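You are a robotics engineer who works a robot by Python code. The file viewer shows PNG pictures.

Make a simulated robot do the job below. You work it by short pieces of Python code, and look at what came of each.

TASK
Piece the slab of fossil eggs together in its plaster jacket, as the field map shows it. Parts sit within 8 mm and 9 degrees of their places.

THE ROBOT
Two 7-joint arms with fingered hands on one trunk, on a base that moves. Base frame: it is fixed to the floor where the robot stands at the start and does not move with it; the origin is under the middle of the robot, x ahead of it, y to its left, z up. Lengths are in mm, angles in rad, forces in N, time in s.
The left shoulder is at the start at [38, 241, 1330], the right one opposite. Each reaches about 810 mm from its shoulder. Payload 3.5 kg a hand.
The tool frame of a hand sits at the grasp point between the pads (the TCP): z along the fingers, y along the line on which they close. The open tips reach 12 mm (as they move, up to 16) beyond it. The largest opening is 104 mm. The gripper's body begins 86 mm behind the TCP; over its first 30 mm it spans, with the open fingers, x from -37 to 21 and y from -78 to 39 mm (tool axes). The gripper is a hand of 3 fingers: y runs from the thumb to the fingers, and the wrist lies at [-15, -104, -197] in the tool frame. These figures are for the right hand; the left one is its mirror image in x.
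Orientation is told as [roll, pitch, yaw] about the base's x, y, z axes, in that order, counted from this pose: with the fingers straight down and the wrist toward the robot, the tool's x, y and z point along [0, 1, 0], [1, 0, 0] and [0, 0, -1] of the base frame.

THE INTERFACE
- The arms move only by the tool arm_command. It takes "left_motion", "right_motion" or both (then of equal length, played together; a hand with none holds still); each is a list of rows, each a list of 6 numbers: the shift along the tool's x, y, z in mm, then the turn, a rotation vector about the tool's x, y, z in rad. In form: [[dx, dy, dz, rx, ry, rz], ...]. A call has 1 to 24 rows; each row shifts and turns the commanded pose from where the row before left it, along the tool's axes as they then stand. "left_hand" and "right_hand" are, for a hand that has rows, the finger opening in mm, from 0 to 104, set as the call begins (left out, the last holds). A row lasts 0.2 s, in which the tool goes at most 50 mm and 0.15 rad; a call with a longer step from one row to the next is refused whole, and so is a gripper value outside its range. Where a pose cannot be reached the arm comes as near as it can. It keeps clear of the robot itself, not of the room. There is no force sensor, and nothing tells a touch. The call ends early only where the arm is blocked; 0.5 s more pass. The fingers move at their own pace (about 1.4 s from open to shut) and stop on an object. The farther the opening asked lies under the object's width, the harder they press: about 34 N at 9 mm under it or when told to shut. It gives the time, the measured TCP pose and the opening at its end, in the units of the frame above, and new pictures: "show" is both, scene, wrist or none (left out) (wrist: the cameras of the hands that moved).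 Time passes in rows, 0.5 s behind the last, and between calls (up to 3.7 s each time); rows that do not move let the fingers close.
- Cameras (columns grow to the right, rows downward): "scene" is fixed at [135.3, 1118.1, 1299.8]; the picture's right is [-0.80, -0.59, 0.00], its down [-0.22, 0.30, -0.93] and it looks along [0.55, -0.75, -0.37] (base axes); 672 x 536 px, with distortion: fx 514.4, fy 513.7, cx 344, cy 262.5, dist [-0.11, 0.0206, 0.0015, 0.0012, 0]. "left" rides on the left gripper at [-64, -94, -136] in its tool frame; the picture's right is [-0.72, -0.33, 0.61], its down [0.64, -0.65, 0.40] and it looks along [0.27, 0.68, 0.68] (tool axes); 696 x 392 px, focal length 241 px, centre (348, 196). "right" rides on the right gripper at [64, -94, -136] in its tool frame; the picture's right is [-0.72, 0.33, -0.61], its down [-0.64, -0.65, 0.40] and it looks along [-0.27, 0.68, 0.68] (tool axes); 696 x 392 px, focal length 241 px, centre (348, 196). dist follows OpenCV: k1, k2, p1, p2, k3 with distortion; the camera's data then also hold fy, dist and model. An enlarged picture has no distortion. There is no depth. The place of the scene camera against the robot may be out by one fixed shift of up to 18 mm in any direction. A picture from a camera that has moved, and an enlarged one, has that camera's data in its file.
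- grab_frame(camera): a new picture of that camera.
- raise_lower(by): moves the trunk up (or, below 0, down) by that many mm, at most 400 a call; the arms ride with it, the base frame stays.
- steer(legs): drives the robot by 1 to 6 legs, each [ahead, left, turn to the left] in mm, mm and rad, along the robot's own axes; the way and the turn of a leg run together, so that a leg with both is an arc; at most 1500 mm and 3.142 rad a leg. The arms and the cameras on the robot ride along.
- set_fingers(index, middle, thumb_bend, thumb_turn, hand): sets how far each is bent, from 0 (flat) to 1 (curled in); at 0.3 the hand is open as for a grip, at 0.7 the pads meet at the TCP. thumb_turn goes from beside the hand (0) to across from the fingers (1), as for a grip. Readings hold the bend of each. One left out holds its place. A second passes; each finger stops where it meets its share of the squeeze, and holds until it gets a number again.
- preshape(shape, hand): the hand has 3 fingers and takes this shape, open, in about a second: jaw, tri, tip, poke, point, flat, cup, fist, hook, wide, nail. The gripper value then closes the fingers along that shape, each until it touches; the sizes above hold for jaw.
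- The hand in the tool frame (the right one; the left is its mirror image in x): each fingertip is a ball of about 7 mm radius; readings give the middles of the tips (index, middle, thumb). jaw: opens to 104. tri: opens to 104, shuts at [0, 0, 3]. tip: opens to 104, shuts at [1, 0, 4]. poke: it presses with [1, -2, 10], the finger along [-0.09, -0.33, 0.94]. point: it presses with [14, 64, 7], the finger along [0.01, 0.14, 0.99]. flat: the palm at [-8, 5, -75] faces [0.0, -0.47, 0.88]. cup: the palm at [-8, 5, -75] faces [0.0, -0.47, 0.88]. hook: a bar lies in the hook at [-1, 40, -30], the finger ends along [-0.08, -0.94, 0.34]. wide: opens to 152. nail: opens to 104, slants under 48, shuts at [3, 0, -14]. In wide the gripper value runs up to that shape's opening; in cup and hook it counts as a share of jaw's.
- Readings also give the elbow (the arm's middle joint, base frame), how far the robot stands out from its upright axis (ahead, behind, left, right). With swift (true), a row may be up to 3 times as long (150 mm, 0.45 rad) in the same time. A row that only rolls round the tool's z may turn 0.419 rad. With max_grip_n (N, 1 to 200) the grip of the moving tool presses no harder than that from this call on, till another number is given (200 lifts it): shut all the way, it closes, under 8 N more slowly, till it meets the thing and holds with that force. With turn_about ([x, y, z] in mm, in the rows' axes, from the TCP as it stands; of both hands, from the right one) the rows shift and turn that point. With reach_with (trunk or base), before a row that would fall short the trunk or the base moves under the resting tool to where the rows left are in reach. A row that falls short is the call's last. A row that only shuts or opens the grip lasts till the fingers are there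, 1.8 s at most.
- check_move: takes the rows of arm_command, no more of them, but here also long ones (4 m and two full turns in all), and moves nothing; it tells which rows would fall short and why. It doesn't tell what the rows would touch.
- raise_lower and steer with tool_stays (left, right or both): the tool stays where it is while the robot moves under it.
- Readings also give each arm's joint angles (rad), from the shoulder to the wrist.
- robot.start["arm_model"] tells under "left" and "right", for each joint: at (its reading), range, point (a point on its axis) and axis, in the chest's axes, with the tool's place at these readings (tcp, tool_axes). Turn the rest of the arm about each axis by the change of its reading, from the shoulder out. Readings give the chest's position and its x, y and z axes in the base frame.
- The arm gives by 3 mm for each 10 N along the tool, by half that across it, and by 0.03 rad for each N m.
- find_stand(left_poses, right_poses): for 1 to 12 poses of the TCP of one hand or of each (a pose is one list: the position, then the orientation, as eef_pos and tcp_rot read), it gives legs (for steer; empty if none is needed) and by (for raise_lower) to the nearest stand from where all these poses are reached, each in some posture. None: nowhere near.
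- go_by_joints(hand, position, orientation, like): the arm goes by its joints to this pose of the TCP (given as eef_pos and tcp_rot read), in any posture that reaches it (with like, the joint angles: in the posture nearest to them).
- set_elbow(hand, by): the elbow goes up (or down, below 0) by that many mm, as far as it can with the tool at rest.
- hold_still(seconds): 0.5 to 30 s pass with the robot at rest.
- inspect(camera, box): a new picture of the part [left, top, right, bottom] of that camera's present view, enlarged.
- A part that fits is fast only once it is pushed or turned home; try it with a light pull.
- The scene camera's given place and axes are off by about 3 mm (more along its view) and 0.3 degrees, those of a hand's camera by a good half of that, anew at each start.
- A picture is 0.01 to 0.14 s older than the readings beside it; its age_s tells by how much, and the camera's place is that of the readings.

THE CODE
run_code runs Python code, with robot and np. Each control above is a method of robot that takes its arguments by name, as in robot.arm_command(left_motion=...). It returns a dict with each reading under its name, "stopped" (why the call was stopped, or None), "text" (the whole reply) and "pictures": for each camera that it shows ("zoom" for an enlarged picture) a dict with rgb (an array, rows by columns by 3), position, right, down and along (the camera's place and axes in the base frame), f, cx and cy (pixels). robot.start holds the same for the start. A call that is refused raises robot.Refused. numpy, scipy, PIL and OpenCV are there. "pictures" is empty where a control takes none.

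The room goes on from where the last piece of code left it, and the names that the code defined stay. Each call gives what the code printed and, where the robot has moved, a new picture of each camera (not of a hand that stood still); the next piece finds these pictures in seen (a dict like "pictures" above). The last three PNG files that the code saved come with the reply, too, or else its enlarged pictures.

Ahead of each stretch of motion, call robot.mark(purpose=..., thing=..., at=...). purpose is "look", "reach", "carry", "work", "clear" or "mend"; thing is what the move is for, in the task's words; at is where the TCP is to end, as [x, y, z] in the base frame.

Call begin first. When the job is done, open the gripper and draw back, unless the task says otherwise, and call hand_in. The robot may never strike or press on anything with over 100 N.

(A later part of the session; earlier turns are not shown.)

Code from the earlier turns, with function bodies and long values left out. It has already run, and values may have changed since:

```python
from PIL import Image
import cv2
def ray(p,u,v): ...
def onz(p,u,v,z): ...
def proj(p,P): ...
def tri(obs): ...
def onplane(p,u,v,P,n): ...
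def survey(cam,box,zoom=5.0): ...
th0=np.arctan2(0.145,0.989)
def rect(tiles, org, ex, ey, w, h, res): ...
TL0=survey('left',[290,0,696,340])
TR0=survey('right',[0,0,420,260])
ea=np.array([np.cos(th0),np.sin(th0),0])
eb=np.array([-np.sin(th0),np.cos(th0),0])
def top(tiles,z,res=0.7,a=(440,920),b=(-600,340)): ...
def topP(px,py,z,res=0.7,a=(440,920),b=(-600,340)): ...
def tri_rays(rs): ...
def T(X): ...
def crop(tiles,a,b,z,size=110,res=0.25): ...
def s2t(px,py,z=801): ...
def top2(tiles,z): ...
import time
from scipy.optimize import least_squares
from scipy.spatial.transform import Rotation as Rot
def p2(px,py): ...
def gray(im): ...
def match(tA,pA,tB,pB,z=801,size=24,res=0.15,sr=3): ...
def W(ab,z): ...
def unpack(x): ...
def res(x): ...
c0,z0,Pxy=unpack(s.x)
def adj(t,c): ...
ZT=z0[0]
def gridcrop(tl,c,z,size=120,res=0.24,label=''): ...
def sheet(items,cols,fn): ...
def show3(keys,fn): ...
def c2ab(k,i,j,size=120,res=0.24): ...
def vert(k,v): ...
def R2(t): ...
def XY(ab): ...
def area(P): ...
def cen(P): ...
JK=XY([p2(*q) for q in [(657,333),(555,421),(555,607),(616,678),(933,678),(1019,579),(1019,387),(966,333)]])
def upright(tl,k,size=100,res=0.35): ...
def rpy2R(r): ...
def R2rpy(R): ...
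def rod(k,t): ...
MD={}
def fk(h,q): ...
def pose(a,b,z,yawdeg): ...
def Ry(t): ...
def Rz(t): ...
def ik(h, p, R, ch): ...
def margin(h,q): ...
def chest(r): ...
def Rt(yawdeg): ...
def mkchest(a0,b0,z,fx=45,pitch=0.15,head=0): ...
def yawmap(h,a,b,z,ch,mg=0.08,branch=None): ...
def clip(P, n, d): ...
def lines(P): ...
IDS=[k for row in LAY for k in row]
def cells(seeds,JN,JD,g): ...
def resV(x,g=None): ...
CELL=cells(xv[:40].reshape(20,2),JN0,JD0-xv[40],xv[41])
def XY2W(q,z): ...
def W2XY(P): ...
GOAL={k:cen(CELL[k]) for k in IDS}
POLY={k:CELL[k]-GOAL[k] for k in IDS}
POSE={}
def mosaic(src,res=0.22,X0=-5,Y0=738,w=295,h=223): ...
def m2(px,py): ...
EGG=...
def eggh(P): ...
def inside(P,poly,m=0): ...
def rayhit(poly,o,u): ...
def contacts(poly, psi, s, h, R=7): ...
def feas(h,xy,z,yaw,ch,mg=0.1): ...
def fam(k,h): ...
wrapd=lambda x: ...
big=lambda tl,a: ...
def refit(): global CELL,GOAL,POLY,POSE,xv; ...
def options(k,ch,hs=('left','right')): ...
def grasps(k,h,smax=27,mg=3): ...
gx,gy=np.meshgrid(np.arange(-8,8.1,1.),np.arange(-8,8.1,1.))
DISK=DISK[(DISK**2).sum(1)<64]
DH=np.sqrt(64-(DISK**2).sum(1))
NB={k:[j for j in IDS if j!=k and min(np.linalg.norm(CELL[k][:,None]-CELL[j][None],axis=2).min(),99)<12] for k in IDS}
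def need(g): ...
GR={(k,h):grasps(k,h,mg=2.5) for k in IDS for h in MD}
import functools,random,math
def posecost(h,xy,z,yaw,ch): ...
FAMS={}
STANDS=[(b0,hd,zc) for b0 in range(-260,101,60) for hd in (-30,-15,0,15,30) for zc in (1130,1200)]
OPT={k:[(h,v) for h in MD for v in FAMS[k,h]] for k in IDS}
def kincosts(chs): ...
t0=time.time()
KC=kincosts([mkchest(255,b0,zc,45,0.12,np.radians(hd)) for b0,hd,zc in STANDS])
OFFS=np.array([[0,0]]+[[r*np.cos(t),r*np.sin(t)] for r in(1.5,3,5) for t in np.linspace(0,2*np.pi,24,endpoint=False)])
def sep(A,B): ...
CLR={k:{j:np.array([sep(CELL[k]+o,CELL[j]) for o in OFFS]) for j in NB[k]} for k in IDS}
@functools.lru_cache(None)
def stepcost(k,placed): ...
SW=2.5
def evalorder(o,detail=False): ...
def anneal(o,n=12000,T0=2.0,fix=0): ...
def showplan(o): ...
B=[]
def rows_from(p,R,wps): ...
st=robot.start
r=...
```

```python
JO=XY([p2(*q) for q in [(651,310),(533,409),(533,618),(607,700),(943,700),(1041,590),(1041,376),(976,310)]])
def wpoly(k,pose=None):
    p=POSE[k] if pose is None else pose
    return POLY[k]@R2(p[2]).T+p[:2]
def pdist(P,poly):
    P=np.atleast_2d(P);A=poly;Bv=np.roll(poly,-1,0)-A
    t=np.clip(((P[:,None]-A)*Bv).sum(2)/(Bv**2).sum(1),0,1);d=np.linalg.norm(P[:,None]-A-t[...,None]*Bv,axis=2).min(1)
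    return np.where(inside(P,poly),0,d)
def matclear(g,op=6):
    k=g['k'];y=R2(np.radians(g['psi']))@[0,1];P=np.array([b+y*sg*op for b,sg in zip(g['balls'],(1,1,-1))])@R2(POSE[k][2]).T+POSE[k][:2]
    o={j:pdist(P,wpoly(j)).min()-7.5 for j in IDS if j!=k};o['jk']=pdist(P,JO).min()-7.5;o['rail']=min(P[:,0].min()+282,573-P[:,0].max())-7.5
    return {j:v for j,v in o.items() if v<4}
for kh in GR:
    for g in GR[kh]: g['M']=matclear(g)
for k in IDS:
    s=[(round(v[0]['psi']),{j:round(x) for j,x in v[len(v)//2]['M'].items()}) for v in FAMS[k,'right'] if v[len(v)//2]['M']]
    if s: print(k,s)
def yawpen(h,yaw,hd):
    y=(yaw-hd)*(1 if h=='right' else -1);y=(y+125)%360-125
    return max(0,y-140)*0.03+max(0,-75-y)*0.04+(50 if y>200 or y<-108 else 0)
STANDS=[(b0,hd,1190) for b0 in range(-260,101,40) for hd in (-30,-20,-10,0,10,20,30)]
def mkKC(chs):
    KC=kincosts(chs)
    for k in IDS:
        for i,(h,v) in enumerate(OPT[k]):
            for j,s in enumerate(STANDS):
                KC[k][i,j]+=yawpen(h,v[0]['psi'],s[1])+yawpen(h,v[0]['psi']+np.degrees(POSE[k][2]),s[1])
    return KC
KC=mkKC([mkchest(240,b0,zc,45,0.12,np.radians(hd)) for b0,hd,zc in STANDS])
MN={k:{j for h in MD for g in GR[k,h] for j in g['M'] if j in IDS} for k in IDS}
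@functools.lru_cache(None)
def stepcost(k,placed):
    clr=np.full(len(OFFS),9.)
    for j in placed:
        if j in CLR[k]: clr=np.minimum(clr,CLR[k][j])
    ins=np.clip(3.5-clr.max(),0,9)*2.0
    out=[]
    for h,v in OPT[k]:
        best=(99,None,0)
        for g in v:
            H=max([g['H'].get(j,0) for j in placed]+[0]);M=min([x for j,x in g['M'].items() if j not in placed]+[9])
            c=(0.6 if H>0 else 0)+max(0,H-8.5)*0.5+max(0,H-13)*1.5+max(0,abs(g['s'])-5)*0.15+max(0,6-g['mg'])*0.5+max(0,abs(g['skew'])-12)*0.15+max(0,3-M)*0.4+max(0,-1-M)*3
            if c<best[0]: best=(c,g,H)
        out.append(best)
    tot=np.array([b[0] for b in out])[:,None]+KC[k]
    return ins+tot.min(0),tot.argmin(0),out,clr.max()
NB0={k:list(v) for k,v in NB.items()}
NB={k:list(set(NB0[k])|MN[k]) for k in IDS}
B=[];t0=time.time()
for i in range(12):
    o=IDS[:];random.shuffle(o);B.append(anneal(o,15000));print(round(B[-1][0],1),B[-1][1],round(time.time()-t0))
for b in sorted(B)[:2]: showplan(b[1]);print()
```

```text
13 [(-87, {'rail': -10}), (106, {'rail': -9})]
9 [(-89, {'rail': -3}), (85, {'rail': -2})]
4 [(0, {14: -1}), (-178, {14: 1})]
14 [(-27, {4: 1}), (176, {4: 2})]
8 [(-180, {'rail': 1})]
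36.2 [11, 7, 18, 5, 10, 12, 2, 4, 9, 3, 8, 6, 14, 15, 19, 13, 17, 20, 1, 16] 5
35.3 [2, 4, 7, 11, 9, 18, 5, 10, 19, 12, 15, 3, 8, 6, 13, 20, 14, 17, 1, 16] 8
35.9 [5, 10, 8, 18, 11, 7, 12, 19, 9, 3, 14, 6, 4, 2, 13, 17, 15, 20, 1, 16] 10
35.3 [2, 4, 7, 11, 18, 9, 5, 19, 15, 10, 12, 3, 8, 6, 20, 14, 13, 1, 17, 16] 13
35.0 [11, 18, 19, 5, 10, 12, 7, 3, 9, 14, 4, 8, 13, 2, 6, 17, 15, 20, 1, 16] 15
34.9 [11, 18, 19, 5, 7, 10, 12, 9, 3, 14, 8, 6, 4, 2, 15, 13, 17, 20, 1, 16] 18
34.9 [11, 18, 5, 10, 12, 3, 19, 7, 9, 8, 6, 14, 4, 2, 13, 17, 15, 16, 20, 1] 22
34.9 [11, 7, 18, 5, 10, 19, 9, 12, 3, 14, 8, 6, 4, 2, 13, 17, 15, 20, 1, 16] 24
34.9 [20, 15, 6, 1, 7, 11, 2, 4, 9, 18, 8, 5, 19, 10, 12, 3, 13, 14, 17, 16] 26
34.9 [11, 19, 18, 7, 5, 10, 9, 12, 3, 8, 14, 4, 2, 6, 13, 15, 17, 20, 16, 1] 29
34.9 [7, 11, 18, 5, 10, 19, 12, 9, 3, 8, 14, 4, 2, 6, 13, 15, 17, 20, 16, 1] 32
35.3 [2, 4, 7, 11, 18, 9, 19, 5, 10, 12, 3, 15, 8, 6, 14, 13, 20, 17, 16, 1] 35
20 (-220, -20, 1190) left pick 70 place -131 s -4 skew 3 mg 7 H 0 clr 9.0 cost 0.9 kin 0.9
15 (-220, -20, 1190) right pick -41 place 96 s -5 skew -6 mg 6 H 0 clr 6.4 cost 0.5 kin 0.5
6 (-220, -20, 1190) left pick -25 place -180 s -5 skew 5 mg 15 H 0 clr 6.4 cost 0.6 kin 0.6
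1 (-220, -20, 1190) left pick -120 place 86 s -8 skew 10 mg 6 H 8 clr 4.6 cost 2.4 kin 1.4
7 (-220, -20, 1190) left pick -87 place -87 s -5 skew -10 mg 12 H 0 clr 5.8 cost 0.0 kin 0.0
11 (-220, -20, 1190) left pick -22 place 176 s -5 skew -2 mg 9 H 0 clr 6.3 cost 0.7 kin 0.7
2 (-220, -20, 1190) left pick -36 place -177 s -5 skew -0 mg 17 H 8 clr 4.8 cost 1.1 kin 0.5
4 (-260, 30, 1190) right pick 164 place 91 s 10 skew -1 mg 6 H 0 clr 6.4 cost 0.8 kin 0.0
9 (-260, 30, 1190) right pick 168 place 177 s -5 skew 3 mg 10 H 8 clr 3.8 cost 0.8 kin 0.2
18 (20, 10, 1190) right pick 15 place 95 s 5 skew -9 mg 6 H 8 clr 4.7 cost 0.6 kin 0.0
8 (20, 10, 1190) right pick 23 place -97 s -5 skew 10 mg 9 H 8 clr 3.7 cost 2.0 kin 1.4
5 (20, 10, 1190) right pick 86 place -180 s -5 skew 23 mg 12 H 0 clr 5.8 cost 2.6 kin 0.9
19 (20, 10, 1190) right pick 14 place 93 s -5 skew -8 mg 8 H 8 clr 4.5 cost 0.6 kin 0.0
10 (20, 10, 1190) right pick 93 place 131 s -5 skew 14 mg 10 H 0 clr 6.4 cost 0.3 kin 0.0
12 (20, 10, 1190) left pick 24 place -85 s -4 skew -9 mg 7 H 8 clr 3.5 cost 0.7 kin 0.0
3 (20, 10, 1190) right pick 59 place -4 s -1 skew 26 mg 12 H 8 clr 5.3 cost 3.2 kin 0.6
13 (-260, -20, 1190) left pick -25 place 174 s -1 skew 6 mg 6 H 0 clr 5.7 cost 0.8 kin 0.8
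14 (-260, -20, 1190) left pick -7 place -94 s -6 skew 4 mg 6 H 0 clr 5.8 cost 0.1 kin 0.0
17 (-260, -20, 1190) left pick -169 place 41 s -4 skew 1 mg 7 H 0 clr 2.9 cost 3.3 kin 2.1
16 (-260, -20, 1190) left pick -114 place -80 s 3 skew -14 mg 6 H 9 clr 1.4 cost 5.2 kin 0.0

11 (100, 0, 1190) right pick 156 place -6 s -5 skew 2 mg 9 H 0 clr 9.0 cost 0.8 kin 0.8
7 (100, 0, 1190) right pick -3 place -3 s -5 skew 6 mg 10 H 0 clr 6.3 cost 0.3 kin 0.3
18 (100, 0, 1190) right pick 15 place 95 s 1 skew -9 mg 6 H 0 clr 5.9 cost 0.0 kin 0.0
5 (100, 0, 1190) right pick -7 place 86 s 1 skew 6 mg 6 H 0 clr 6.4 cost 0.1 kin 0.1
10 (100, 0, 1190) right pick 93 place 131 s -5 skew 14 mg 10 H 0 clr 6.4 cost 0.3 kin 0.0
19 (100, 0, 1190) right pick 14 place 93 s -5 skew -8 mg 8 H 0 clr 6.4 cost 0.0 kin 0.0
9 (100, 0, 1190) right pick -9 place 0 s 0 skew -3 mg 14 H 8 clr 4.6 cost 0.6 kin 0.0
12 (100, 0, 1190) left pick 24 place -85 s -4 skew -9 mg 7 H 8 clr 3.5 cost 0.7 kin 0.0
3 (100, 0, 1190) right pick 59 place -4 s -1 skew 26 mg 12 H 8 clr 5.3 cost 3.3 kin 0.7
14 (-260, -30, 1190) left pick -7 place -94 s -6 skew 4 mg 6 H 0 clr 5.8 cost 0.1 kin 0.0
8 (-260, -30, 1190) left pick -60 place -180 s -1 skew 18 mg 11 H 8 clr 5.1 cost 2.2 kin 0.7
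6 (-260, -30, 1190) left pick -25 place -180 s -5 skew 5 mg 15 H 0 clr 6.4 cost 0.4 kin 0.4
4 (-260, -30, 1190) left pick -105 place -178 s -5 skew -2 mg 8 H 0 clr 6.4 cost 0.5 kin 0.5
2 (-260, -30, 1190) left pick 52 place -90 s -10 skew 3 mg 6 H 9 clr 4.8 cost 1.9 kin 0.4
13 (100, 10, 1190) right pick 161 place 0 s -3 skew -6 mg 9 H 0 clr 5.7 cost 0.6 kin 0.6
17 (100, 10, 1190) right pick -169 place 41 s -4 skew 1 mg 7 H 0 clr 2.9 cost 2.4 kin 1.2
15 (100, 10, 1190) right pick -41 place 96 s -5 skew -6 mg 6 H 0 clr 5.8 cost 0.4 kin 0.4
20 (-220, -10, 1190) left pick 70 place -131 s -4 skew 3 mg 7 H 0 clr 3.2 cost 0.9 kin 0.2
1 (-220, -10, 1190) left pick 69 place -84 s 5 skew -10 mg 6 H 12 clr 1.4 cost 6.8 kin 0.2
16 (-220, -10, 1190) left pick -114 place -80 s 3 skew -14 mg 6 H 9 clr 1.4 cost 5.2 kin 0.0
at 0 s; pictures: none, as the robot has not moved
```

```python
def standok(b0,hd):
    t=np.radians(hd);return b0+330*np.sin(t)-200*np.cos(t)-80>-630 and b0+110*np.sin(t)-330*np.cos(t)-60>-640
STANDS=[(b0,hd,1190) for b0 in range(-260,141,40) for hd in (-30,-20,-10,0,10,20,30,40) if standok(b0,hd)]
KC=mkKC([mkchest(240,b0,zc,45,0.12,np.radians(hd)) for b0,hd,zc in STANDS]);stepcost.cache_clear()
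B=[];t0=time.time();SW=2.0
for i in range(16):
    o=IDS[:];random.shuffle(o);B.append(anneal(o,15000))
print([round(b[0],1) for b in sorted(B)])
for b in sorted(B)[:4]: showplan(b[1]);print()
```

```text
[np.float64(31.7), np.float64(31.8), np.float64(31.9), np.float64(32.7), np.float64(32.7), np.float64(33.1), np.float64(33.2), np.float64(33.2), np.float64(33.2), np.float64(33.3), np.float64(33.5), np.float64(33.9), np.float64(34.0), np.float64(34.9), np.float64(34.9), np.float64(34.9)]
5 (-180, 10, 1190) right pick -7 place 86 s 1 skew 6 mg 6 H 0 clr 9.0 cost 0.2 kin 0.2
8 (-180, 10, 1190) right pick 138 place 18 s -3 skew -18 mg 6 H 0 clr 6.4 cost 1.5 kin 0.6
6 (-180, 10, 1190) left pick -25 place -180 s -5 skew 5 mg 15 H 0 clr 6.4 cost 2.0 kin 2.0
20 (-180, 10, 1190) left pick 70 place -131 s -4 skew 3 mg 7 H 0 clr 6.4 cost 0.0 kin 0.0
1 (-180, 10, 1190) left pick 69 place -84 s 4 skew -10 mg 7 H 0 clr 4.5 cost 0.0 kin 0.0
18 (140, -10, 1190) right pick 15 place 95 s 5 skew -9 mg 6 H 8 clr 3.5 cost 0.7 kin 0.1
15 (140, -10, 1190) right pick 133 place -90 s 7 skew 6 mg 10 H 9 clr 5.3 cost 1.3 kin 0.3
10 (140, -10, 1190) right pick 93 place 131 s -5 skew 14 mg 10 H 0 clr 6.4 cost 0.3 kin 0.0
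11 (140, -10, 1190) right pick -98 place 100 s -3 skew -17 mg 7 H 0 clr 6.4 cost 1.3 kin 0.5
12 (140, -10, 1190) left pick 24 place -85 s -4 skew -9 mg 7 H 8 clr 3.5 cost 0.7 kin 0.0
3 (-220, 40, 1190) right pick 59 place -4 s -1 skew 26 mg 12 H 8 clr 5.3 cost 2.7 kin 0.1
7 (-220, 40, 1190) right pick -177 place -177 s 5 skew -6 mg 16 H 8 clr 3.3 cost 1.2 kin 0.2
14 (-220, 40, 1190) right pick 178 place 90 s -2 skew -4 mg 6 H 0 clr 5.8 cost 0.0 kin 0.0
17 (-220, 40, 1190) right pick -169 place 41 s -4 skew 1 mg 7 H 0 clr 6.4 cost 0.3 kin 0.3
2 (-220, 40, 1190) right pick -36 place -177 s -5 skew -0 mg 12 H 8 clr 4.8 cost 1.3 kin 0.7
4 (-220, 40, 1190) right pick 164 place 91 s 10 skew -1 mg 6 H 0 clr 6.4 cost 0.8 kin 0.1
9 (-220, 40, 1190) right pick 168 place 177 s -5 skew 3 mg 10 H 8 clr 3.8 cost 0.6 kin 0.0
13 (-180, -30, 1190) left pick -25 place 174 s -1 skew 6 mg 6 H 0 clr 4.0 cost 0.5 kin 0.5
19 (-180, -30, 1190) left pick -174 place -95 s 0 skew 8 mg 14 H 8 clr 1.7 cost 4.4 kin 0.1
16 (-180, -30, 1190) left pick -114 place -80 s 3 skew -14 mg 6 H 9 clr 1.4 cost 5.8 kin 0.6

5 (-180, 10, 1190) right pick -7 place 86 s 1 skew 6 mg 6 H 0 clr 9.0 cost 0.2 kin 0.2
8 (-180, 10, 1190) right pick 138 place 18 s -3 skew -18 mg 6 H 0 clr 6.4 cost 1.5 kin 0.6
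6 (-180, 10, 1190) left pick -25 place -180 s -5 skew 5 mg 15 H 0 clr 6.4 cost 2.0 kin 2.0
20 (-180, 10, 1190) left pick 70 place -131 s -4 skew 3 mg 7 H 0 clr 6.4 cost 0.0 kin 0.0
1 (-180, 10, 1190) left pick 69 place -84 s 4 skew -10 mg 7 H 0 clr 4.5 cost 0.0 kin 0.0
10 (140, -10, 1190) right pick 93 place 131 s -5 skew 14 mg 10 H 0 clr 6.4 cost 0.3 kin 0.0
18 (140, -10, 1190) right pick 15 place 95 s 5 skew -9 mg 6 H 8 clr 3.5 cost 0.7 kin 0.1
15 (140, -10, 1190) right pick 133 place -90 s 7 skew 6 mg 10 H 9 clr 5.3 cost 1.3 kin 0.3
12 (140, -10, 1190) left pick 24 place -85 s -4 skew -9 mg 7 H 8 clr 3.5 cost 0.7 kin 0.0
7 (140, -10, 1190) right pick -87 place -87 s -4 skew -10 mg 8 H 0 clr 4.6 cost 0.6 kin 0.6
3 (-220, 40, 1190) right pick 59 place -4 s -1 skew 26 mg 12 H 8 clr 5.3 cost 2.7 kin 0.1
2 (-220, 40, 1190) right pick -36 place -177 s -5 skew -0 mg 12 H 8 clr 4.8 cost 1.3 kin 0.7
14 (-220, 40, 1190) right pick 178 place 90 s -2 skew -4 mg 6 H 0 clr 5.8 cost 0.0 kin 0.0
17 (-220, 40, 1190) right pick -169 place 41 s -4 skew 1 mg 7 H 0 clr 6.4 cost 0.3 kin 0.3
4 (-220, 40, 1190) right pick 164 place 91 s 10 skew -1 mg 6 H 0 clr 6.4 cost 0.8 kin 0.1
11 (20, -30, 1190) right pick -98 place 100 s -3 skew -17 mg 7 H 8 clr 4.7 cost 1.4 kin 0.0
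9 (20, -30, 1190) right pick -9 place 0 s 0 skew -3 mg 14 H 8 clr 3.8 cost 0.6 kin 0.0
13 (20, -30, 1190) left pick 161 place 0 s -5 skew -6 mg 9 H 0 clr 4.0 cost 1.7 kin 1.7
16 (20, -30, 1190) left pick -114 place -80 s 3 skew -14 mg 6 H 9 clr 1.4 cost 5.2 kin 0.0
19 (20, -30, 1190) left pick -174 place -95 s 0 skew 8 mg 14 H 8 clr 1.7 cost 4.4 kin 0.1

6 (-140, 0, 1190) left pick -25 place -180 s -5 skew 5 mg 15 H 0 clr 9.0 cost 1.3 kin 1.3
20 (-140, 0, 1190) left pick 70 place -131 s -4 skew 3 mg 7 H 0 clr 6.4 cost 0.0 kin 0.0
1 (-140, 0, 1190) left pick 69 place -84 s 4 skew -10 mg 7 H 0 clr 5.9 cost 0.0 kin 0.0
7 (-140, 0, 1190) right pick 83 place 83 s -5 skew 10 mg 7 H 0 clr 6.4 cost 0.0 kin 0.0
11 (140, 40, 1190) right pick -22 place 176 s -3 skew -2 mg 6 H 0 clr 6.3 cost 0.0 kin 0.0
18 (140, 40, 1190) right pick 15 place 95 s 5 skew -9 mg 6 H 8 clr 4.7 cost 0.7 kin 0.1
8 (140, 40, 1190) right pick -148 place 93 s -3 skew -10 mg 7 H 8 clr 3.7 cost 1.6 kin 1.0
5 (140, 40, 1190) right pick 86 place -180 s -5 skew 23 mg 12 H 0 clr 5.8 cost 2.3 kin 0.6
15 (140, -10, 1190) right pick 133 place -90 s 7 skew 6 mg 10 H 9 clr 4.7 cost 1.3 kin 0.3
10 (140, -10, 1190) right pick 93 place 131 s -5 skew 14 mg 10 H 0 clr 6.4 cost 0.3 kin 0.0
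12 (140, -10, 1190) left pick 24 place -85 s -4 skew -9 mg 7 H 8 clr 3.5 cost 0.7 kin 0.0
3 (-140, 40, 1190) right pick 59 place -4 s -1 skew 26 mg 12 H 8 clr 5.3 cost 3.1 kin 0.5
2 (-140, 40, 1190) right pick -36 place -177 s -5 skew -0 mg 12 H 8 clr 4.8 cost 1.2 kin 0.6
4 (-140, 40, 1190) right pick 164 place 91 s 10 skew -1 mg 6 H 0 clr 6.4 cost 0.9 kin 0.1
9 (-140, 40, 1190) right pick 168 place 177 s -5 skew 3 mg 10 H 8 clr 3.8 cost 0.9 kin 0.3
19 (-140, 40, 1190) right pick 14 place 93 s -5 skew -8 mg 8 H 8 clr 4.5 cost 0.6 kin 0.0
14 (-140, 40, 1190) right pick 178 place 90 s -2 skew -4 mg 6 H 0 clr 5.8 cost 0.1 kin 0.1
13 (-140, 40, 1190) right pick 161 place 0 s -3 skew -6 mg 9 H 0 clr 5.7 cost 1.8 kin 1.8
17 (-140, 40, 1190) right pick -169 place 41 s -4 skew 1 mg 7 H 0 clr 2.9 cost 2.0 kin 0.8
16 (-220, -10, 1190) left pick -114 place -80 s 3 skew -14 mg 6 H 9 clr 1.4 cost 5.2 kin 0.0

11 (-220, 40, 1190) right pick 156 place -6 s -5 skew 2 mg 9 H 0 clr 9.0 cost 0.6 kin 0.6
7 (-220, 40, 1190) right pick -177 place -177 s -5 skew -6 mg 12 H 0 clr 6.3 cost 0.2 kin 0.2
2 (-220, 40, 1190) right pick -36 place -177 s -5 skew -0 mg 12 H 0 clr 6.4 cost 0.7 kin 0.7
4 (-220, 40, 1190) right pick 164 place 91 s 10 skew -1 mg 6 H 0 clr 6.4 cost 0.8 kin 0.1
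9 (140, -10, 1190) right pick -9 place 0 s 0 skew -3 mg 14 H 8 clr 3.8 cost 0.6 kin 0.0
15 (140, -10, 1190) right pick -41 place 96 s -5 skew -6 mg 6 H 0 clr 5.8 cost 0.0 kin 0.0
18 (140, -10, 1190) right pick 15 place 95 s 1 skew -9 mg 6 H 0 clr 5.9 cost 0.1 kin 0.1
5 (140, -10, 1190) right pick -7 place 86 s 1 skew 6 mg 6 H 0 clr 6.4 cost 0.0 kin 0.0
10 (140, -10, 1190) right pick 93 place 131 s -5 skew 14 mg 10 H 0 clr 6.4 cost 0.3 kin 0.0
19 (140, -10, 1190) right pick 14 place 93 s -5 skew -8 mg 8 H 8 clr 4.5 cost 0.8 kin 0.2
12 (140, -10, 1190) left pick 24 place -85 s -4 skew -9 mg 7 H 8 clr 3.5 cost 0.7 kin 0.0
8 (-180, -30, 1190) left pick -60 place -180 s -1 skew 18 mg 11 H 8 clr 5.1 cost 1.9 kin 0.4
6 (-180, -30, 1190) left pick -25 place -180 s -5 skew 5 mg 15 H 0 clr 6.4 cost 0.3 kin 0.3
13 (-180, -30, 1190) left pick -25 place 174 s -1 skew 6 mg 6 H 0 clr 5.7 cost 0.5 kin 0.5
3 (-220, 40, 1190) right pick 59 place -4 s -1 skew 26 mg 12 H 8 clr 5.3 cost 2.7 kin 0.1
14 (-220, 40, 1190) right pick 178 place 90 s -2 skew -4 mg 6 H 0 clr 5.8 cost 0.0 kin 0.0
17 (-220, 40, 1190) right pick -169 place 41 s -4 skew 1 mg 7 H 0 clr 2.9 cost 1.5 kin 0.3
16 (-220, -10, 1190) left pick -114 place -80 s 3 skew -14 mg 6 H 9 clr 1.4 cost 5.2 kin 0.0
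20 (-220, -10, 1190) left pick 70 place -131 s -4 skew 3 mg 7 H 0 clr 3.2 cost 0.9 kin 0.2
1 (-220, -10, 1190) left pick 69 place -84 s 5 skew -10 mg 6 H 12 clr 1.4 cost 6.8 kin 0.2
at 0 s; pictures: none, as the robot has not moved
```

```python
def leg_to(r,a0,b0,hd):
    x,y,h=r['robot x, y, heading'];Pt=W((a0,b0),0)[:2];dth=th0+np.radians(hd)-h
    v=R2(-h-dth/2)@(Pt-[x,y])/np.sinc(dth/2/np.pi);return [float(v[0]),float(v[1]),float(dth)]
leg=leg_to(st,240,-160,0);print(leg)
robot.mark(purpose='reach',thing='pieces of the egg slab',at=[float(v) for v in W((635,-50),1068)])
last=robot.steer(legs=[leg]);print(last['text'])
```

```text
[251.60474489579408, -145.71744740887266, 0.1445755892286518]
time_s: 2.3
left_eef_pos: [632.9, 43.5, 1067.7]
left_tcp_rot: [0.0, -0.001, 0.148]
left_grip_width: 103.6
left_shape: jaw
left_bend: [0.3, 0.3, 0.3, 0.97]
left_fingertips: [[-6.1, 58.5, 3.2], [10.4, 58.7, 4.1], [-0.1, -58.5, 2.2]]
left_joint angles: [0.363, 0.07, -0.511, 2.325, -0.112, -1.998, 0.459]
left_elbow: [373.2, 142.3, 1050.9]
right_eef_pos: [679.9, -295.2, 1068.0]
right_tcp_rot: [0.001, 0.001, 0.148]
right_grip_width: 103.6
right_shape: jaw
right_bend: [0.3, 0.3, 0.3, 0.97]
right_fingertips: [[6.2, 57.8, 3.1], [-11.0, 58.7, 3.6], [0.0, -59.2, 1.9]]
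right_joint angles: [0.248, 0.262, -0.113, 2.428, 0.197, -1.937, 0.291]
right_elbow: [426.7, -418.5, 1051.3]
trunk travel left (down, up): [-426.0, 328.0]
robot x, y, heading: [259.4, -124.8, 0.15]
stands out: [471.0, 240.0, 316.0, 374.0]
chest position: [276.8, -122.8, 1331.0]
chest axes: [[0.9879, 0.147, -0.0498], [-0.1472, 0.9891, 0.0003], [0.0493, 0.0071, 0.9988]]
at 2 s; pictures: scene, right, left
```

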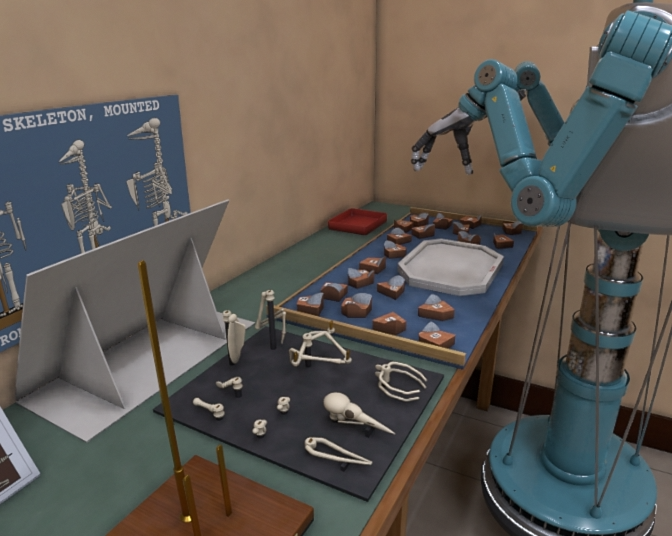

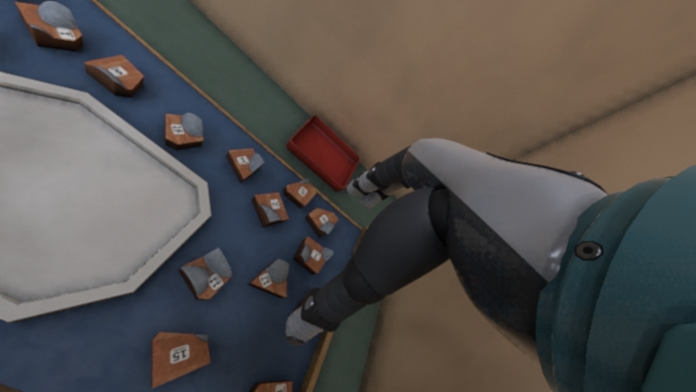

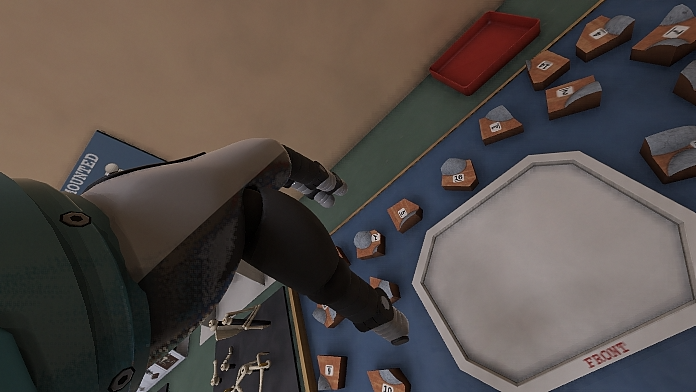

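```python
def stitch(tiles,f=None):
    t0=tiles[0];f=f or np.mean([t['f'] for t in tiles])
    ext=np.array([[(-t['cx'])/t['f'],(-t['cy'])/t['f'],(t['rgb'].shape[1]-t['cx'])/t['f'],(t['rgb'].shape[0]-t['cy'])/t['f']] for t in tiles])
    x0,y0=ext[:,:2].min(0);x1,y1=ext[:,2:].max(0);Wd,Hh=int((x1-x0)*f),int((y1-y0)*f);cx,cy=-x0*f,-y0*f
    im=np.zeros((Hh,Wd,3),np.uint8);best=np.zeros((Hh,Wd),np.float32)
    for t in tiles:
        s=f/t['f'];M=np.array([[s,0,cx-s*t['cx']+0.5*s-0.5],[0,s,cy-s*t['cy']+0.5*s-0.5]])
        h,w=t['rgb'].shape[:2];yy,xx=np.mgrid[:h,:w];m=np.minimum(np.minimum(xx,w-1-xx),np.minimum(yy,h-1-yy)).astype(np.float32)+1
        I=cv2.warpAffine(np.ascontiguousarray(t['rgb']),M,(Wd,Hh),flags=cv2.INTER_CUBIC,borderMode=cv2.BORDER_REPLICATE);m=cv2.warpAffine(m,M,(Wd,Hh))
        k=m>best;im[k]=I[k];best[k]=m[k]
    Rm=np.stack([t0['right'],t0['down'],t0['along']],1);U,_,Vt=np.linalg.svd(Rm);Rm=U@Vt
    return dict(rgb=im,f=f,cx=cx,cy=cy,position=np.array(t0['position'],float),right=Rm[:,0],down=Rm[:,1],along=Rm[:,2])
def snap(cam,zoom=None,box=None):
    if cam=='scene': v=stitch(survey(cam,box or [270,195,550,370],zoom or 6))
    else: v=stitch(survey(cam,box or [0,0,696,392],zoom or 4.3))
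    v['cam']=cam;v['nom']=(v['position'].copy(),np.stack([v['right'],v['down'],v['along']],1));v['read']={k:last[k] for k in last if k not in('pictures','text')}
    return v
t0=time.time()
VL1=snap('left');VR1=snap('right');VS1=snap('scene');print(time.time()-t0,VL1['rgb'].shape,VL1['f'],VS1['rgb'].shape,VS1['f'])
def old(tl,cam):
    v=stitch(tl);v['cam']=cam;v['nom']=(v['position'].copy(),np.stack([v['right'],v['down'],v['along']],1));v['read']={k:st[k] for k in st if k not in('pictures','text')};return v
VL0=old(TL0,'left');VR0=old(TR0,'right')
print(np.round(VL1['right'],5).tolist(),last['pictures']['scene']['position'])
Image.fromarray(top2([VL1],ZT)).save('tl.png');Image.fromarray(top2([VR1],ZT)).save('tr.png')
Sx=adj(last['pictures']['scene'],c0['S'])
for n,(u,v) in dict(torsoBottomFront=(574,223),torsoFront=(585,170),rodtop=(562,228)).items(): print(n,[T(onplane(Sx,u,v,W((0,b),0),eb)) for b in (-160,-60)])
Image.fromarray(np.zeros((8,8,3),np.uint8)).save('z.png')
```

```text
75.43797898292542 (1682, 2987, 3) 1032.896 (1060, 1681, 3) 3032.266666666667
[-0.21739, -0.75991, -0.6126] [ 135.3 1118.1 1299.8]
torsoBottomFront [array([ 345.3, -160. ,  946. ]), array([340.9, -60. , 974.6])]
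torsoFront [array([ 339.2, -160. , 1071.8]), array([ 335.3,  -60. , 1090.3])]
rodtop [array([ 370.1, -160. ,  929.9]), array([363.7, -60. , 959.8])]
at 2 s; pictures: tl.png, tr.png, z.png
```

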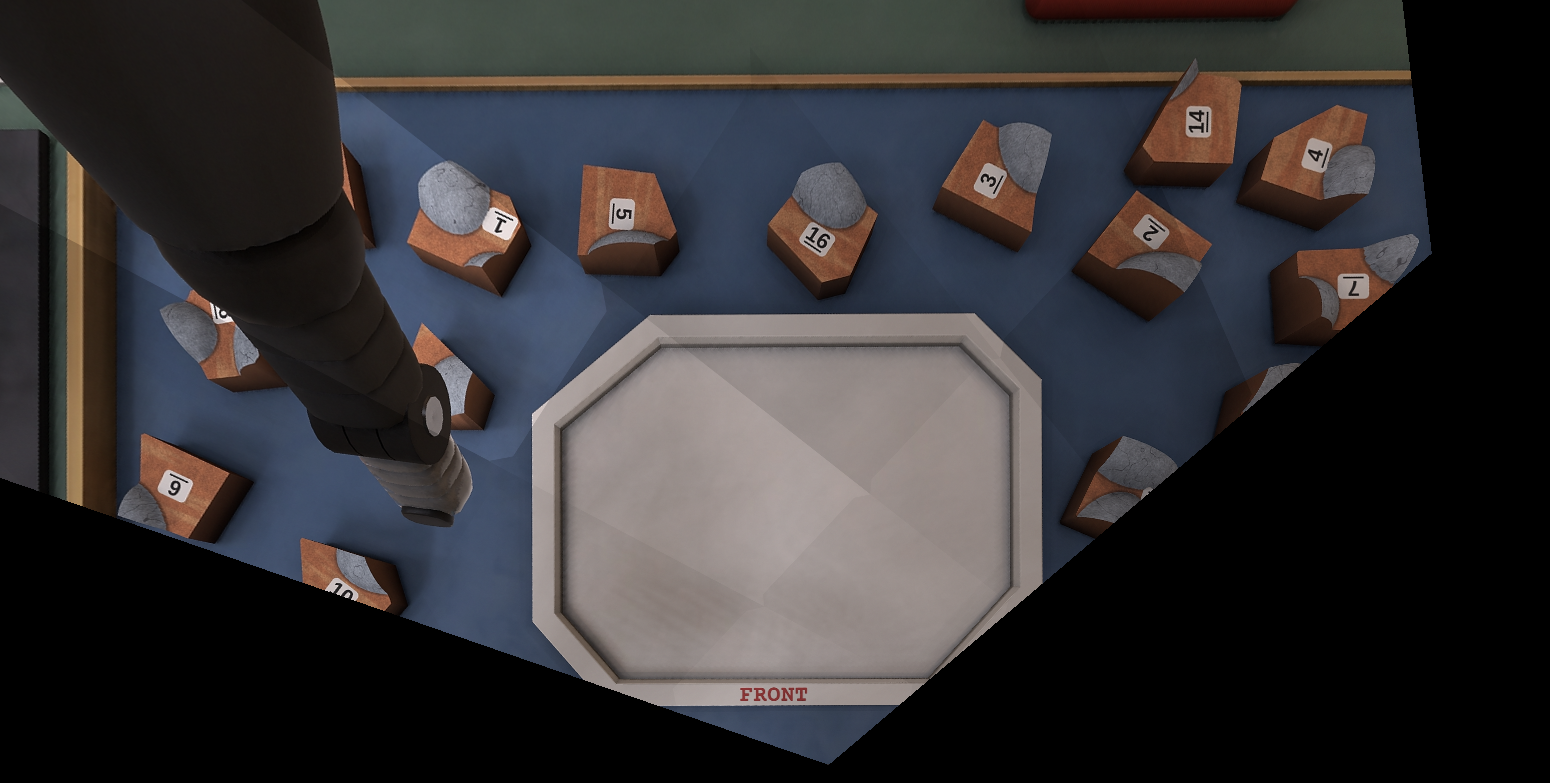

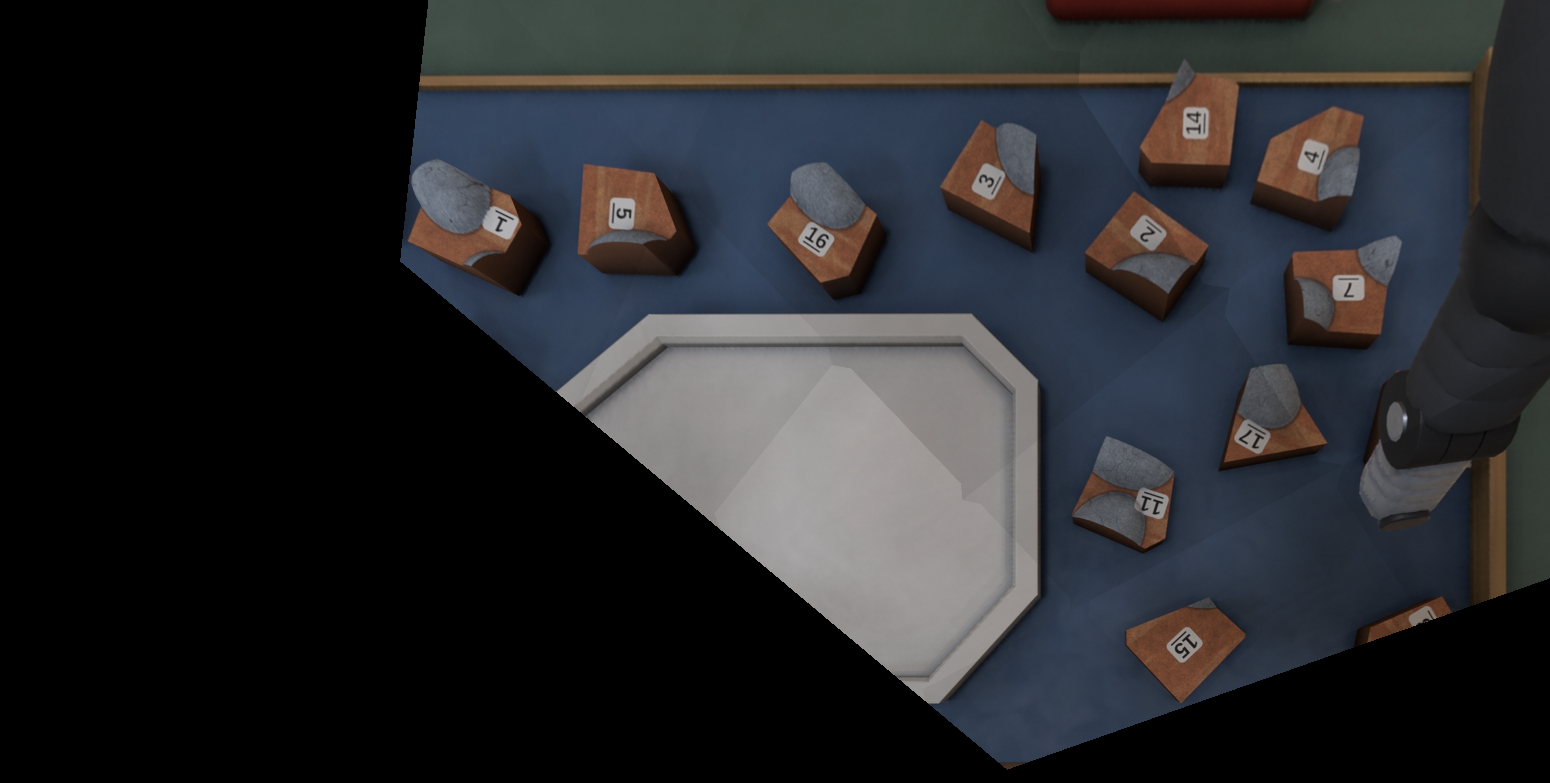

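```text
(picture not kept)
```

```python
from scipy.ndimage import map_coordinates,gaussian_filter1d
AP=np.stack([-eb,ea,[0,0,1.]])   # base -> plan
def setcam(v,c=None):
    p,R=v['nom'];v['C']=AP@p;v['Rm']=AP@R
    if c is not None:
        v['C']=v['C']+c[:3];v['Rm']=Rot.from_rotvec(np.array(c[3:])/1000).as_matrix()@v['Rm']
def sync(v):
    v['position']=AP.T@v['C'];R=AP.T@v['Rm'];v['right'],v['down'],v['along']=R.T
def pj(v,P,C=None,Rm=None):
    q=(P-(v['C'] if C is None else C))@(v['Rm'] if Rm is None else Rm)
    return np.stack([v['f']*q[...,0]/q[...,2]+v['cx']-0.5,v['f']*q[...,1]/q[...,2]+v['cy']-0.5],-1),q[...,2]
TH=21.0
def objT(pose,z):
    return Rz(np.array(pose[2])),np.array([pose[0],pose[1],z])
OB={}   # piece -> (R,t), origin at the centroid of the top face
POSE[7][2]+=np.radians(178)
for k in IDS: OB[k]=objT(POSE[k],ZT)
JG=dict(zr=z0[1],zf=z0[1]-8,ins=2.0,O=JO.copy(),I=JK.copy())
def occluded(P,C,skipmargin=0.4):
    d=C-P;d/=np.linalg.norm(d,axis=1)[:,None];ts=np.r_[np.arange(1.2,20,1.5),np.arange(20,130,3.)]
    Q=P[:,None]+d[:,None]*ts[None,:,None];Qf=Q.reshape(-1,3);occ=np.zeros(len(Qf),bool)
    for k,(R,t) in OB.items():
        m=(np.abs(Qf[:,0]-t[0])<48)&(np.abs(Qf[:,1]-t[1])<48)&(Qf[:,2]<t[2]+22)
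        if not m.any(): continue
        L=(Qf[m]-t)@R;ins=inside(L[:,:2],POLY[k],-skipmargin)&(L[:,2]>-TH)
        h=np.zeros(len(L));h[ins]=eggh(L[ins,:2]+GOAL[k]);h=np.where(h>0,h+1.5,-0.05)
        occ[np.where(m)[0][ins&(L[:,2]<h)]]=True
    m=Qf[:,2]<JG['zr']-0.3
    if m.any(): occ[np.where(m)[0][inside(Qf[m,:2],JG['O'],-0.5)&~inside(Qf[m,:2],JG['I'],0.3)]]=True
    return occ.reshape(Q.shape[:2]).any(1)
def eggnear(Q,m=2.0):
    o=np.zeros(len(Q),bool)
    for c,a,b,t in EGG:
        q=(Q-c)@R2(np.radians(t));o|=(q[:,0]/(a+m))**2+(q[:,1]/(b+m))**2<1
    return o
def piece_samples(k,C,step=2.0,vertical=True):
    # local points, tangents, outward directions, kind (0 top,1 bottom,2 vertical silhouette), edge index
    R,t=OB[k];P=POLY[k];n,d=lines(P);Cl=R.T@(C-t);out=[];face=(n@Cl[:2]-d)/np.linalg.norm(Cl)
    for i in range(len(P)):
        A,Bq=P[i],P[(i+1)%len(P)];L=np.linalg.norm(Bq-A)
        if L>6:
            e=(Bq-A)/L;Q=A+np.arange(2,L-1.9,step)[:,None]*e
            for q in Q[~eggnear(Q+GOAL[k])]: out.append(np.r_[q,0,e,0,n[i],0,0,i])
            if face[i]>0.1:
                for q in Q: out.append(np.r_[q,-TH,e,0,0,0,-1,1,i])
        if vertical and face[i]*face[i-1]<0 and min(abs(face[i]),abs(face[i-1]))>0.08 and L>3 and np.linalg.norm(A-P[i-1])>3:
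            o=n[i]+n[i-1];vd=(A-Cl[:2]);vd=np.array([vd[1],-vd[0]])/np.linalg.norm(vd);o=vd*np.sign(vd@(A-0))
            for z in np.arange(-TH+4,-1.5+eggh(A+GOAL[k])[0]*0.7,step): out.append(np.r_[A,z,0,0,1,o,0,2,i])
    return np.array(out).reshape(-1,11)
def findedges(v,P,Tn,Out,kind,rmm):
    uv,dep=pj(v,P);H,Wd=v['rgb'].shape[:2]
    t=pj(v,P+Tn*0.5)[0]-uv;t/=np.linalg.norm(t,axis=1)[:,None]+1e-9;n=np.stack([t[:,1],-t[:,0]],1)
    o=pj(v,P+Out*0.5)[0]-uv;n*=np.sign((n*o).sum(1))[:,None]
    rp=np.clip(rmm*v['f']/np.abs(dep),2.5,45);Rr=int(np.ceil(rp.max()))+7;s=np.arange(-Rr,Rr+1.)
    ok=(dep>60)&(uv[:,0]>rp+8)&(uv[:,0]<Wd-rp-9)&(uv[:,1]>rp+8)&(uv[:,1]<H-rp-9)
    prof=np.zeros((len(P),len(s),3),np.float32)
    for a in (-3,-1.5,0,1.5,3):
        g=(uv[:,None]+n[:,None]*s[None,:,None]+t[:,None]*a).astype(np.float32);g=np.clip(g,-5,30000)
        prof+=cv2.remap(v['rgb'],g[...,0],g[...,1],cv2.INTER_LINEAR).astype(np.float32)/5
    D=gaussian_filter1d(prof,1.3,axis=1,order=1);mag=np.linalg.norm(D,axis=2)
    rb=prof[...,0]-prof[...,2];ins=np.roll(prof,4,1);ou=np.roll(prof,-4,1);rbi=np.roll(rb,4,1);rbo=np.roll(rb,-4,1)
    K=kind[:,None];li=ins.mean(2);lo=ou.mean(2)
    gate=np.where(K==0,(rbi>0.3*ins[...,0])&(rbi>38)&(rbi-rbo>14),
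         np.where(K<=2,(rbi>0.22*ins[...,0])&(rbi>7)&(rbo<0.15*ou[...,0]+2)&(rbi-rbo>8),
         np.where(K==3,(li>95)&(np.abs(rbi)<0.2*li)&(li-lo>20),(li>85)&(np.abs(rbi)<0.2*li)&(li-lo>8))))
    pk=(mag>=np.roll(mag,1,1))&(mag>=np.roll(mag,-1,1))
    sc=mag*gate*pk*(np.abs(s)[None]<=rp[:,None])*(1-0.4*np.abs(s)[None]/rp[:,None]);i=np.clip(sc.argmax(1),1,len(s)-2);I=np.arange(len(P))
    a,b,c=mag[I,i-1],mag[I,i],mag[I,i+1];off=s[i]+np.clip(0.5*(a-c)/np.minimum(a-2*b+c,-1e-6),-.5,.5)
    ok&=sc[I,i]>1.8
    return ok,uv+n*off[:,None],n,dep
def rim_samples(step=3.0):
    out=[]
    for nm,kd,sg in (('O',3,1),('I',4,-1)):
        P=JG[nm];n,d=lines(P)
        for i in range(8):
            A,Bq=P[i],P[(i+1)%8];L=np.linalg.norm(Bq-A);e=(Bq-A)/L
            for s in np.arange(4,L-3.9,step): out.append(np.r_[A+e*s,JG['zr'],e,0,n[i]*sg,0,kd,i])
    return np.array(out)
def measure(v,keys,rmm,rim=True,vertical=True,step=2.0):
    M=[]
    for k in keys:
        S_=piece_samples(k,v['C'],step,vertical);R,t=OB[k]
        if not len(S_): continue
        uv,dep=pj(v,t[None])
        if dep[0]<60 or not(-250<uv[0,0]<v['rgb'].shape[1]+250 and -250<uv[0,1]<v['rgb'].shape[0]+250): continue
        P=S_[:,:3]@R.T+t;vis=~occluded(P,v['C']);S_=S_[vis];P=P[vis]
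        if not len(P): continue
        ok,q,n,dep=findedges(v,P,S_[:,3:6]@R.T,S_[:,6:9]@R.T,S_[:,9],rmm)
        if ok.sum()>=4: M.append(dict(k=k,L=S_[ok,:3],kind=S_[ok,9],e=S_[ok,10].astype(int),q=q[ok],n=n[ok],dep=dep[ok],nall=len(P)))
    if rim:
        S_=rim_samples();S_=S_[~occluded(S_[:,:3],v['C'])];ok,q,n,dep=findedges(v,S_[:,:3],S_[:,3:6],S_[:,6:9],S_[:,9],rmm)
        if ok.sum()>=4: M.append(dict(k='J',L=S_[ok,:3],kind=S_[ok,9],e=S_[ok,10].astype(int),q=q[ok],n=n[ok],dep=dep[ok],nall=len(S_)))
    return M
def overlay(v,M=None,keys=None,box=None,scale=1.0,extra=None):
    im=v['rgb'].copy()
    if box is None: box=[0,0,im.shape[1],im.shape[0]]
    box=[max(0,int(box[0])),max(0,int(box[1])),min(im.shape[1],int(box[2])),min(im.shape[0],int(box[3]))]
    im=cv2.resize(im[box[1]:box[3],box[0]:box[2]],None,fx=scale,fy=scale,interpolation=cv2.INTER_AREA if scale<1 else cv2.INTER_CUBIC)
    tf=lambda q:np.round(((q+0.5-box[:2])*scale-0.5)*8).astype(np.int32)
    def pl(P,col,closed=True):
        q,d=pj(v,P)
        if (d>40).all(): cv2.polylines(im,[tf(q)],closed,col,1,cv2.LINE_AA,3)
    for k in (OB if keys is None else keys):
        R,t=OB[k];P=np.c_[POLY[k],np.zeros(len(POLY[k]))];pl(P@R.T+t,(0,255,0))
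        n,d=lines(POLY[k]);Cl=R.T@(v['C']-t)
        for i in np.where(n@Cl[:2]-d>0)[0]: pl((P[[i,(i+1)%len(P)]]-[0,0,TH])@R.T+t,(0,200,255),False)
    for nm in 'OI': pl(np.c_[JG[nm],np.full(8,JG['zr'])],(255,0,255))
    for P,col in (extra or []): pl(P,col)
    for m in (M or []):
        for q in m['q']: cv2.circle(im,tuple(int(x) for x in tf(q)),8,(255,255,0),-1,cv2.LINE_AA,3)
    return im
def c2plan(c): return np.r_[AP@c[:3],AP@c[3:]]
setcam(VL0,c2plan(c0['L0']));setcam(VR0,c2plan(c0['R0']));setcam(VS1,c2plan(c0['S']));setcam(VL1);setcam(VR1)
def fitcam(v,keys,rs=(5,2,1,0.7),rim=True,prior=(3,4)):
    C0,R0_=v['C'].copy(),v['Rm'].copy();x=np.zeros(6)
    for r in rs:
        M=measure(v,keys,r,rim,False,3.0)
        P=np.vstack([m['L'] if m['k']=='J' else m['L']@OB[m['k']][0].T+OB[m['k']][1] for m in M]);q,n,dep=[np.concatenate([m[a] for m in M]) for a in('q','n','dep')]
        def f(x):
            e=((pj(v,P,C0+x[:3],Rot.from_rotvec(x[3:]/1000).as_matrix()@R0_)[0]-q)*n).sum(1)*dep/v['f']
            return np.r_[e,x[:3]/prior[0]*0.15,x[3:]/prior[1]*0.15]
        s=least_squares(f,x,loss='cauchy',f_scale=max(0.15,r/5));x=s.x
        v['C']=C0+x[:3];v['Rm']=Rot.from_rotvec(x[3:]/1000).as_matrix()@R0_
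    sync(v);return x,len(P),np.median(np.abs(s.fun))
for v in (VL0,VR0,VS1,VL1,VR1): print(fitcam(v,IDS))
M=measure(VL1,IDS,1.5);Image.fromarray(overlay(VL1,M,box=[1200,50,2987,1682],scale=0.8)).save('a.png')
```

```text
(array([ 0.4,  0.6,  0.8, -1.3,  0.5, -0. ]), 1325, np.float64(0.22923436481158926))
(array([ 1.3,  0.7,  0.8, -1.3,  1.2,  0.8]), 1266, np.float64(0.2030934860407971))
(array([ 1.2,  1.4, -1.2, -0.3, -0.7, -0.4]), 1628, np.float64(0.19972870861583106))
(array([ 1.8,  3.2, -0.2, -1.7,  3.3, -0.2]), 1098, np.float64(0.24347087389472016))
(array([ 4.7,  5.4,  2.5, -9. ,  5.3,  3.1]), 965, np.float64(0.26348330176650486))
at 2 s; pictures: a.png
```

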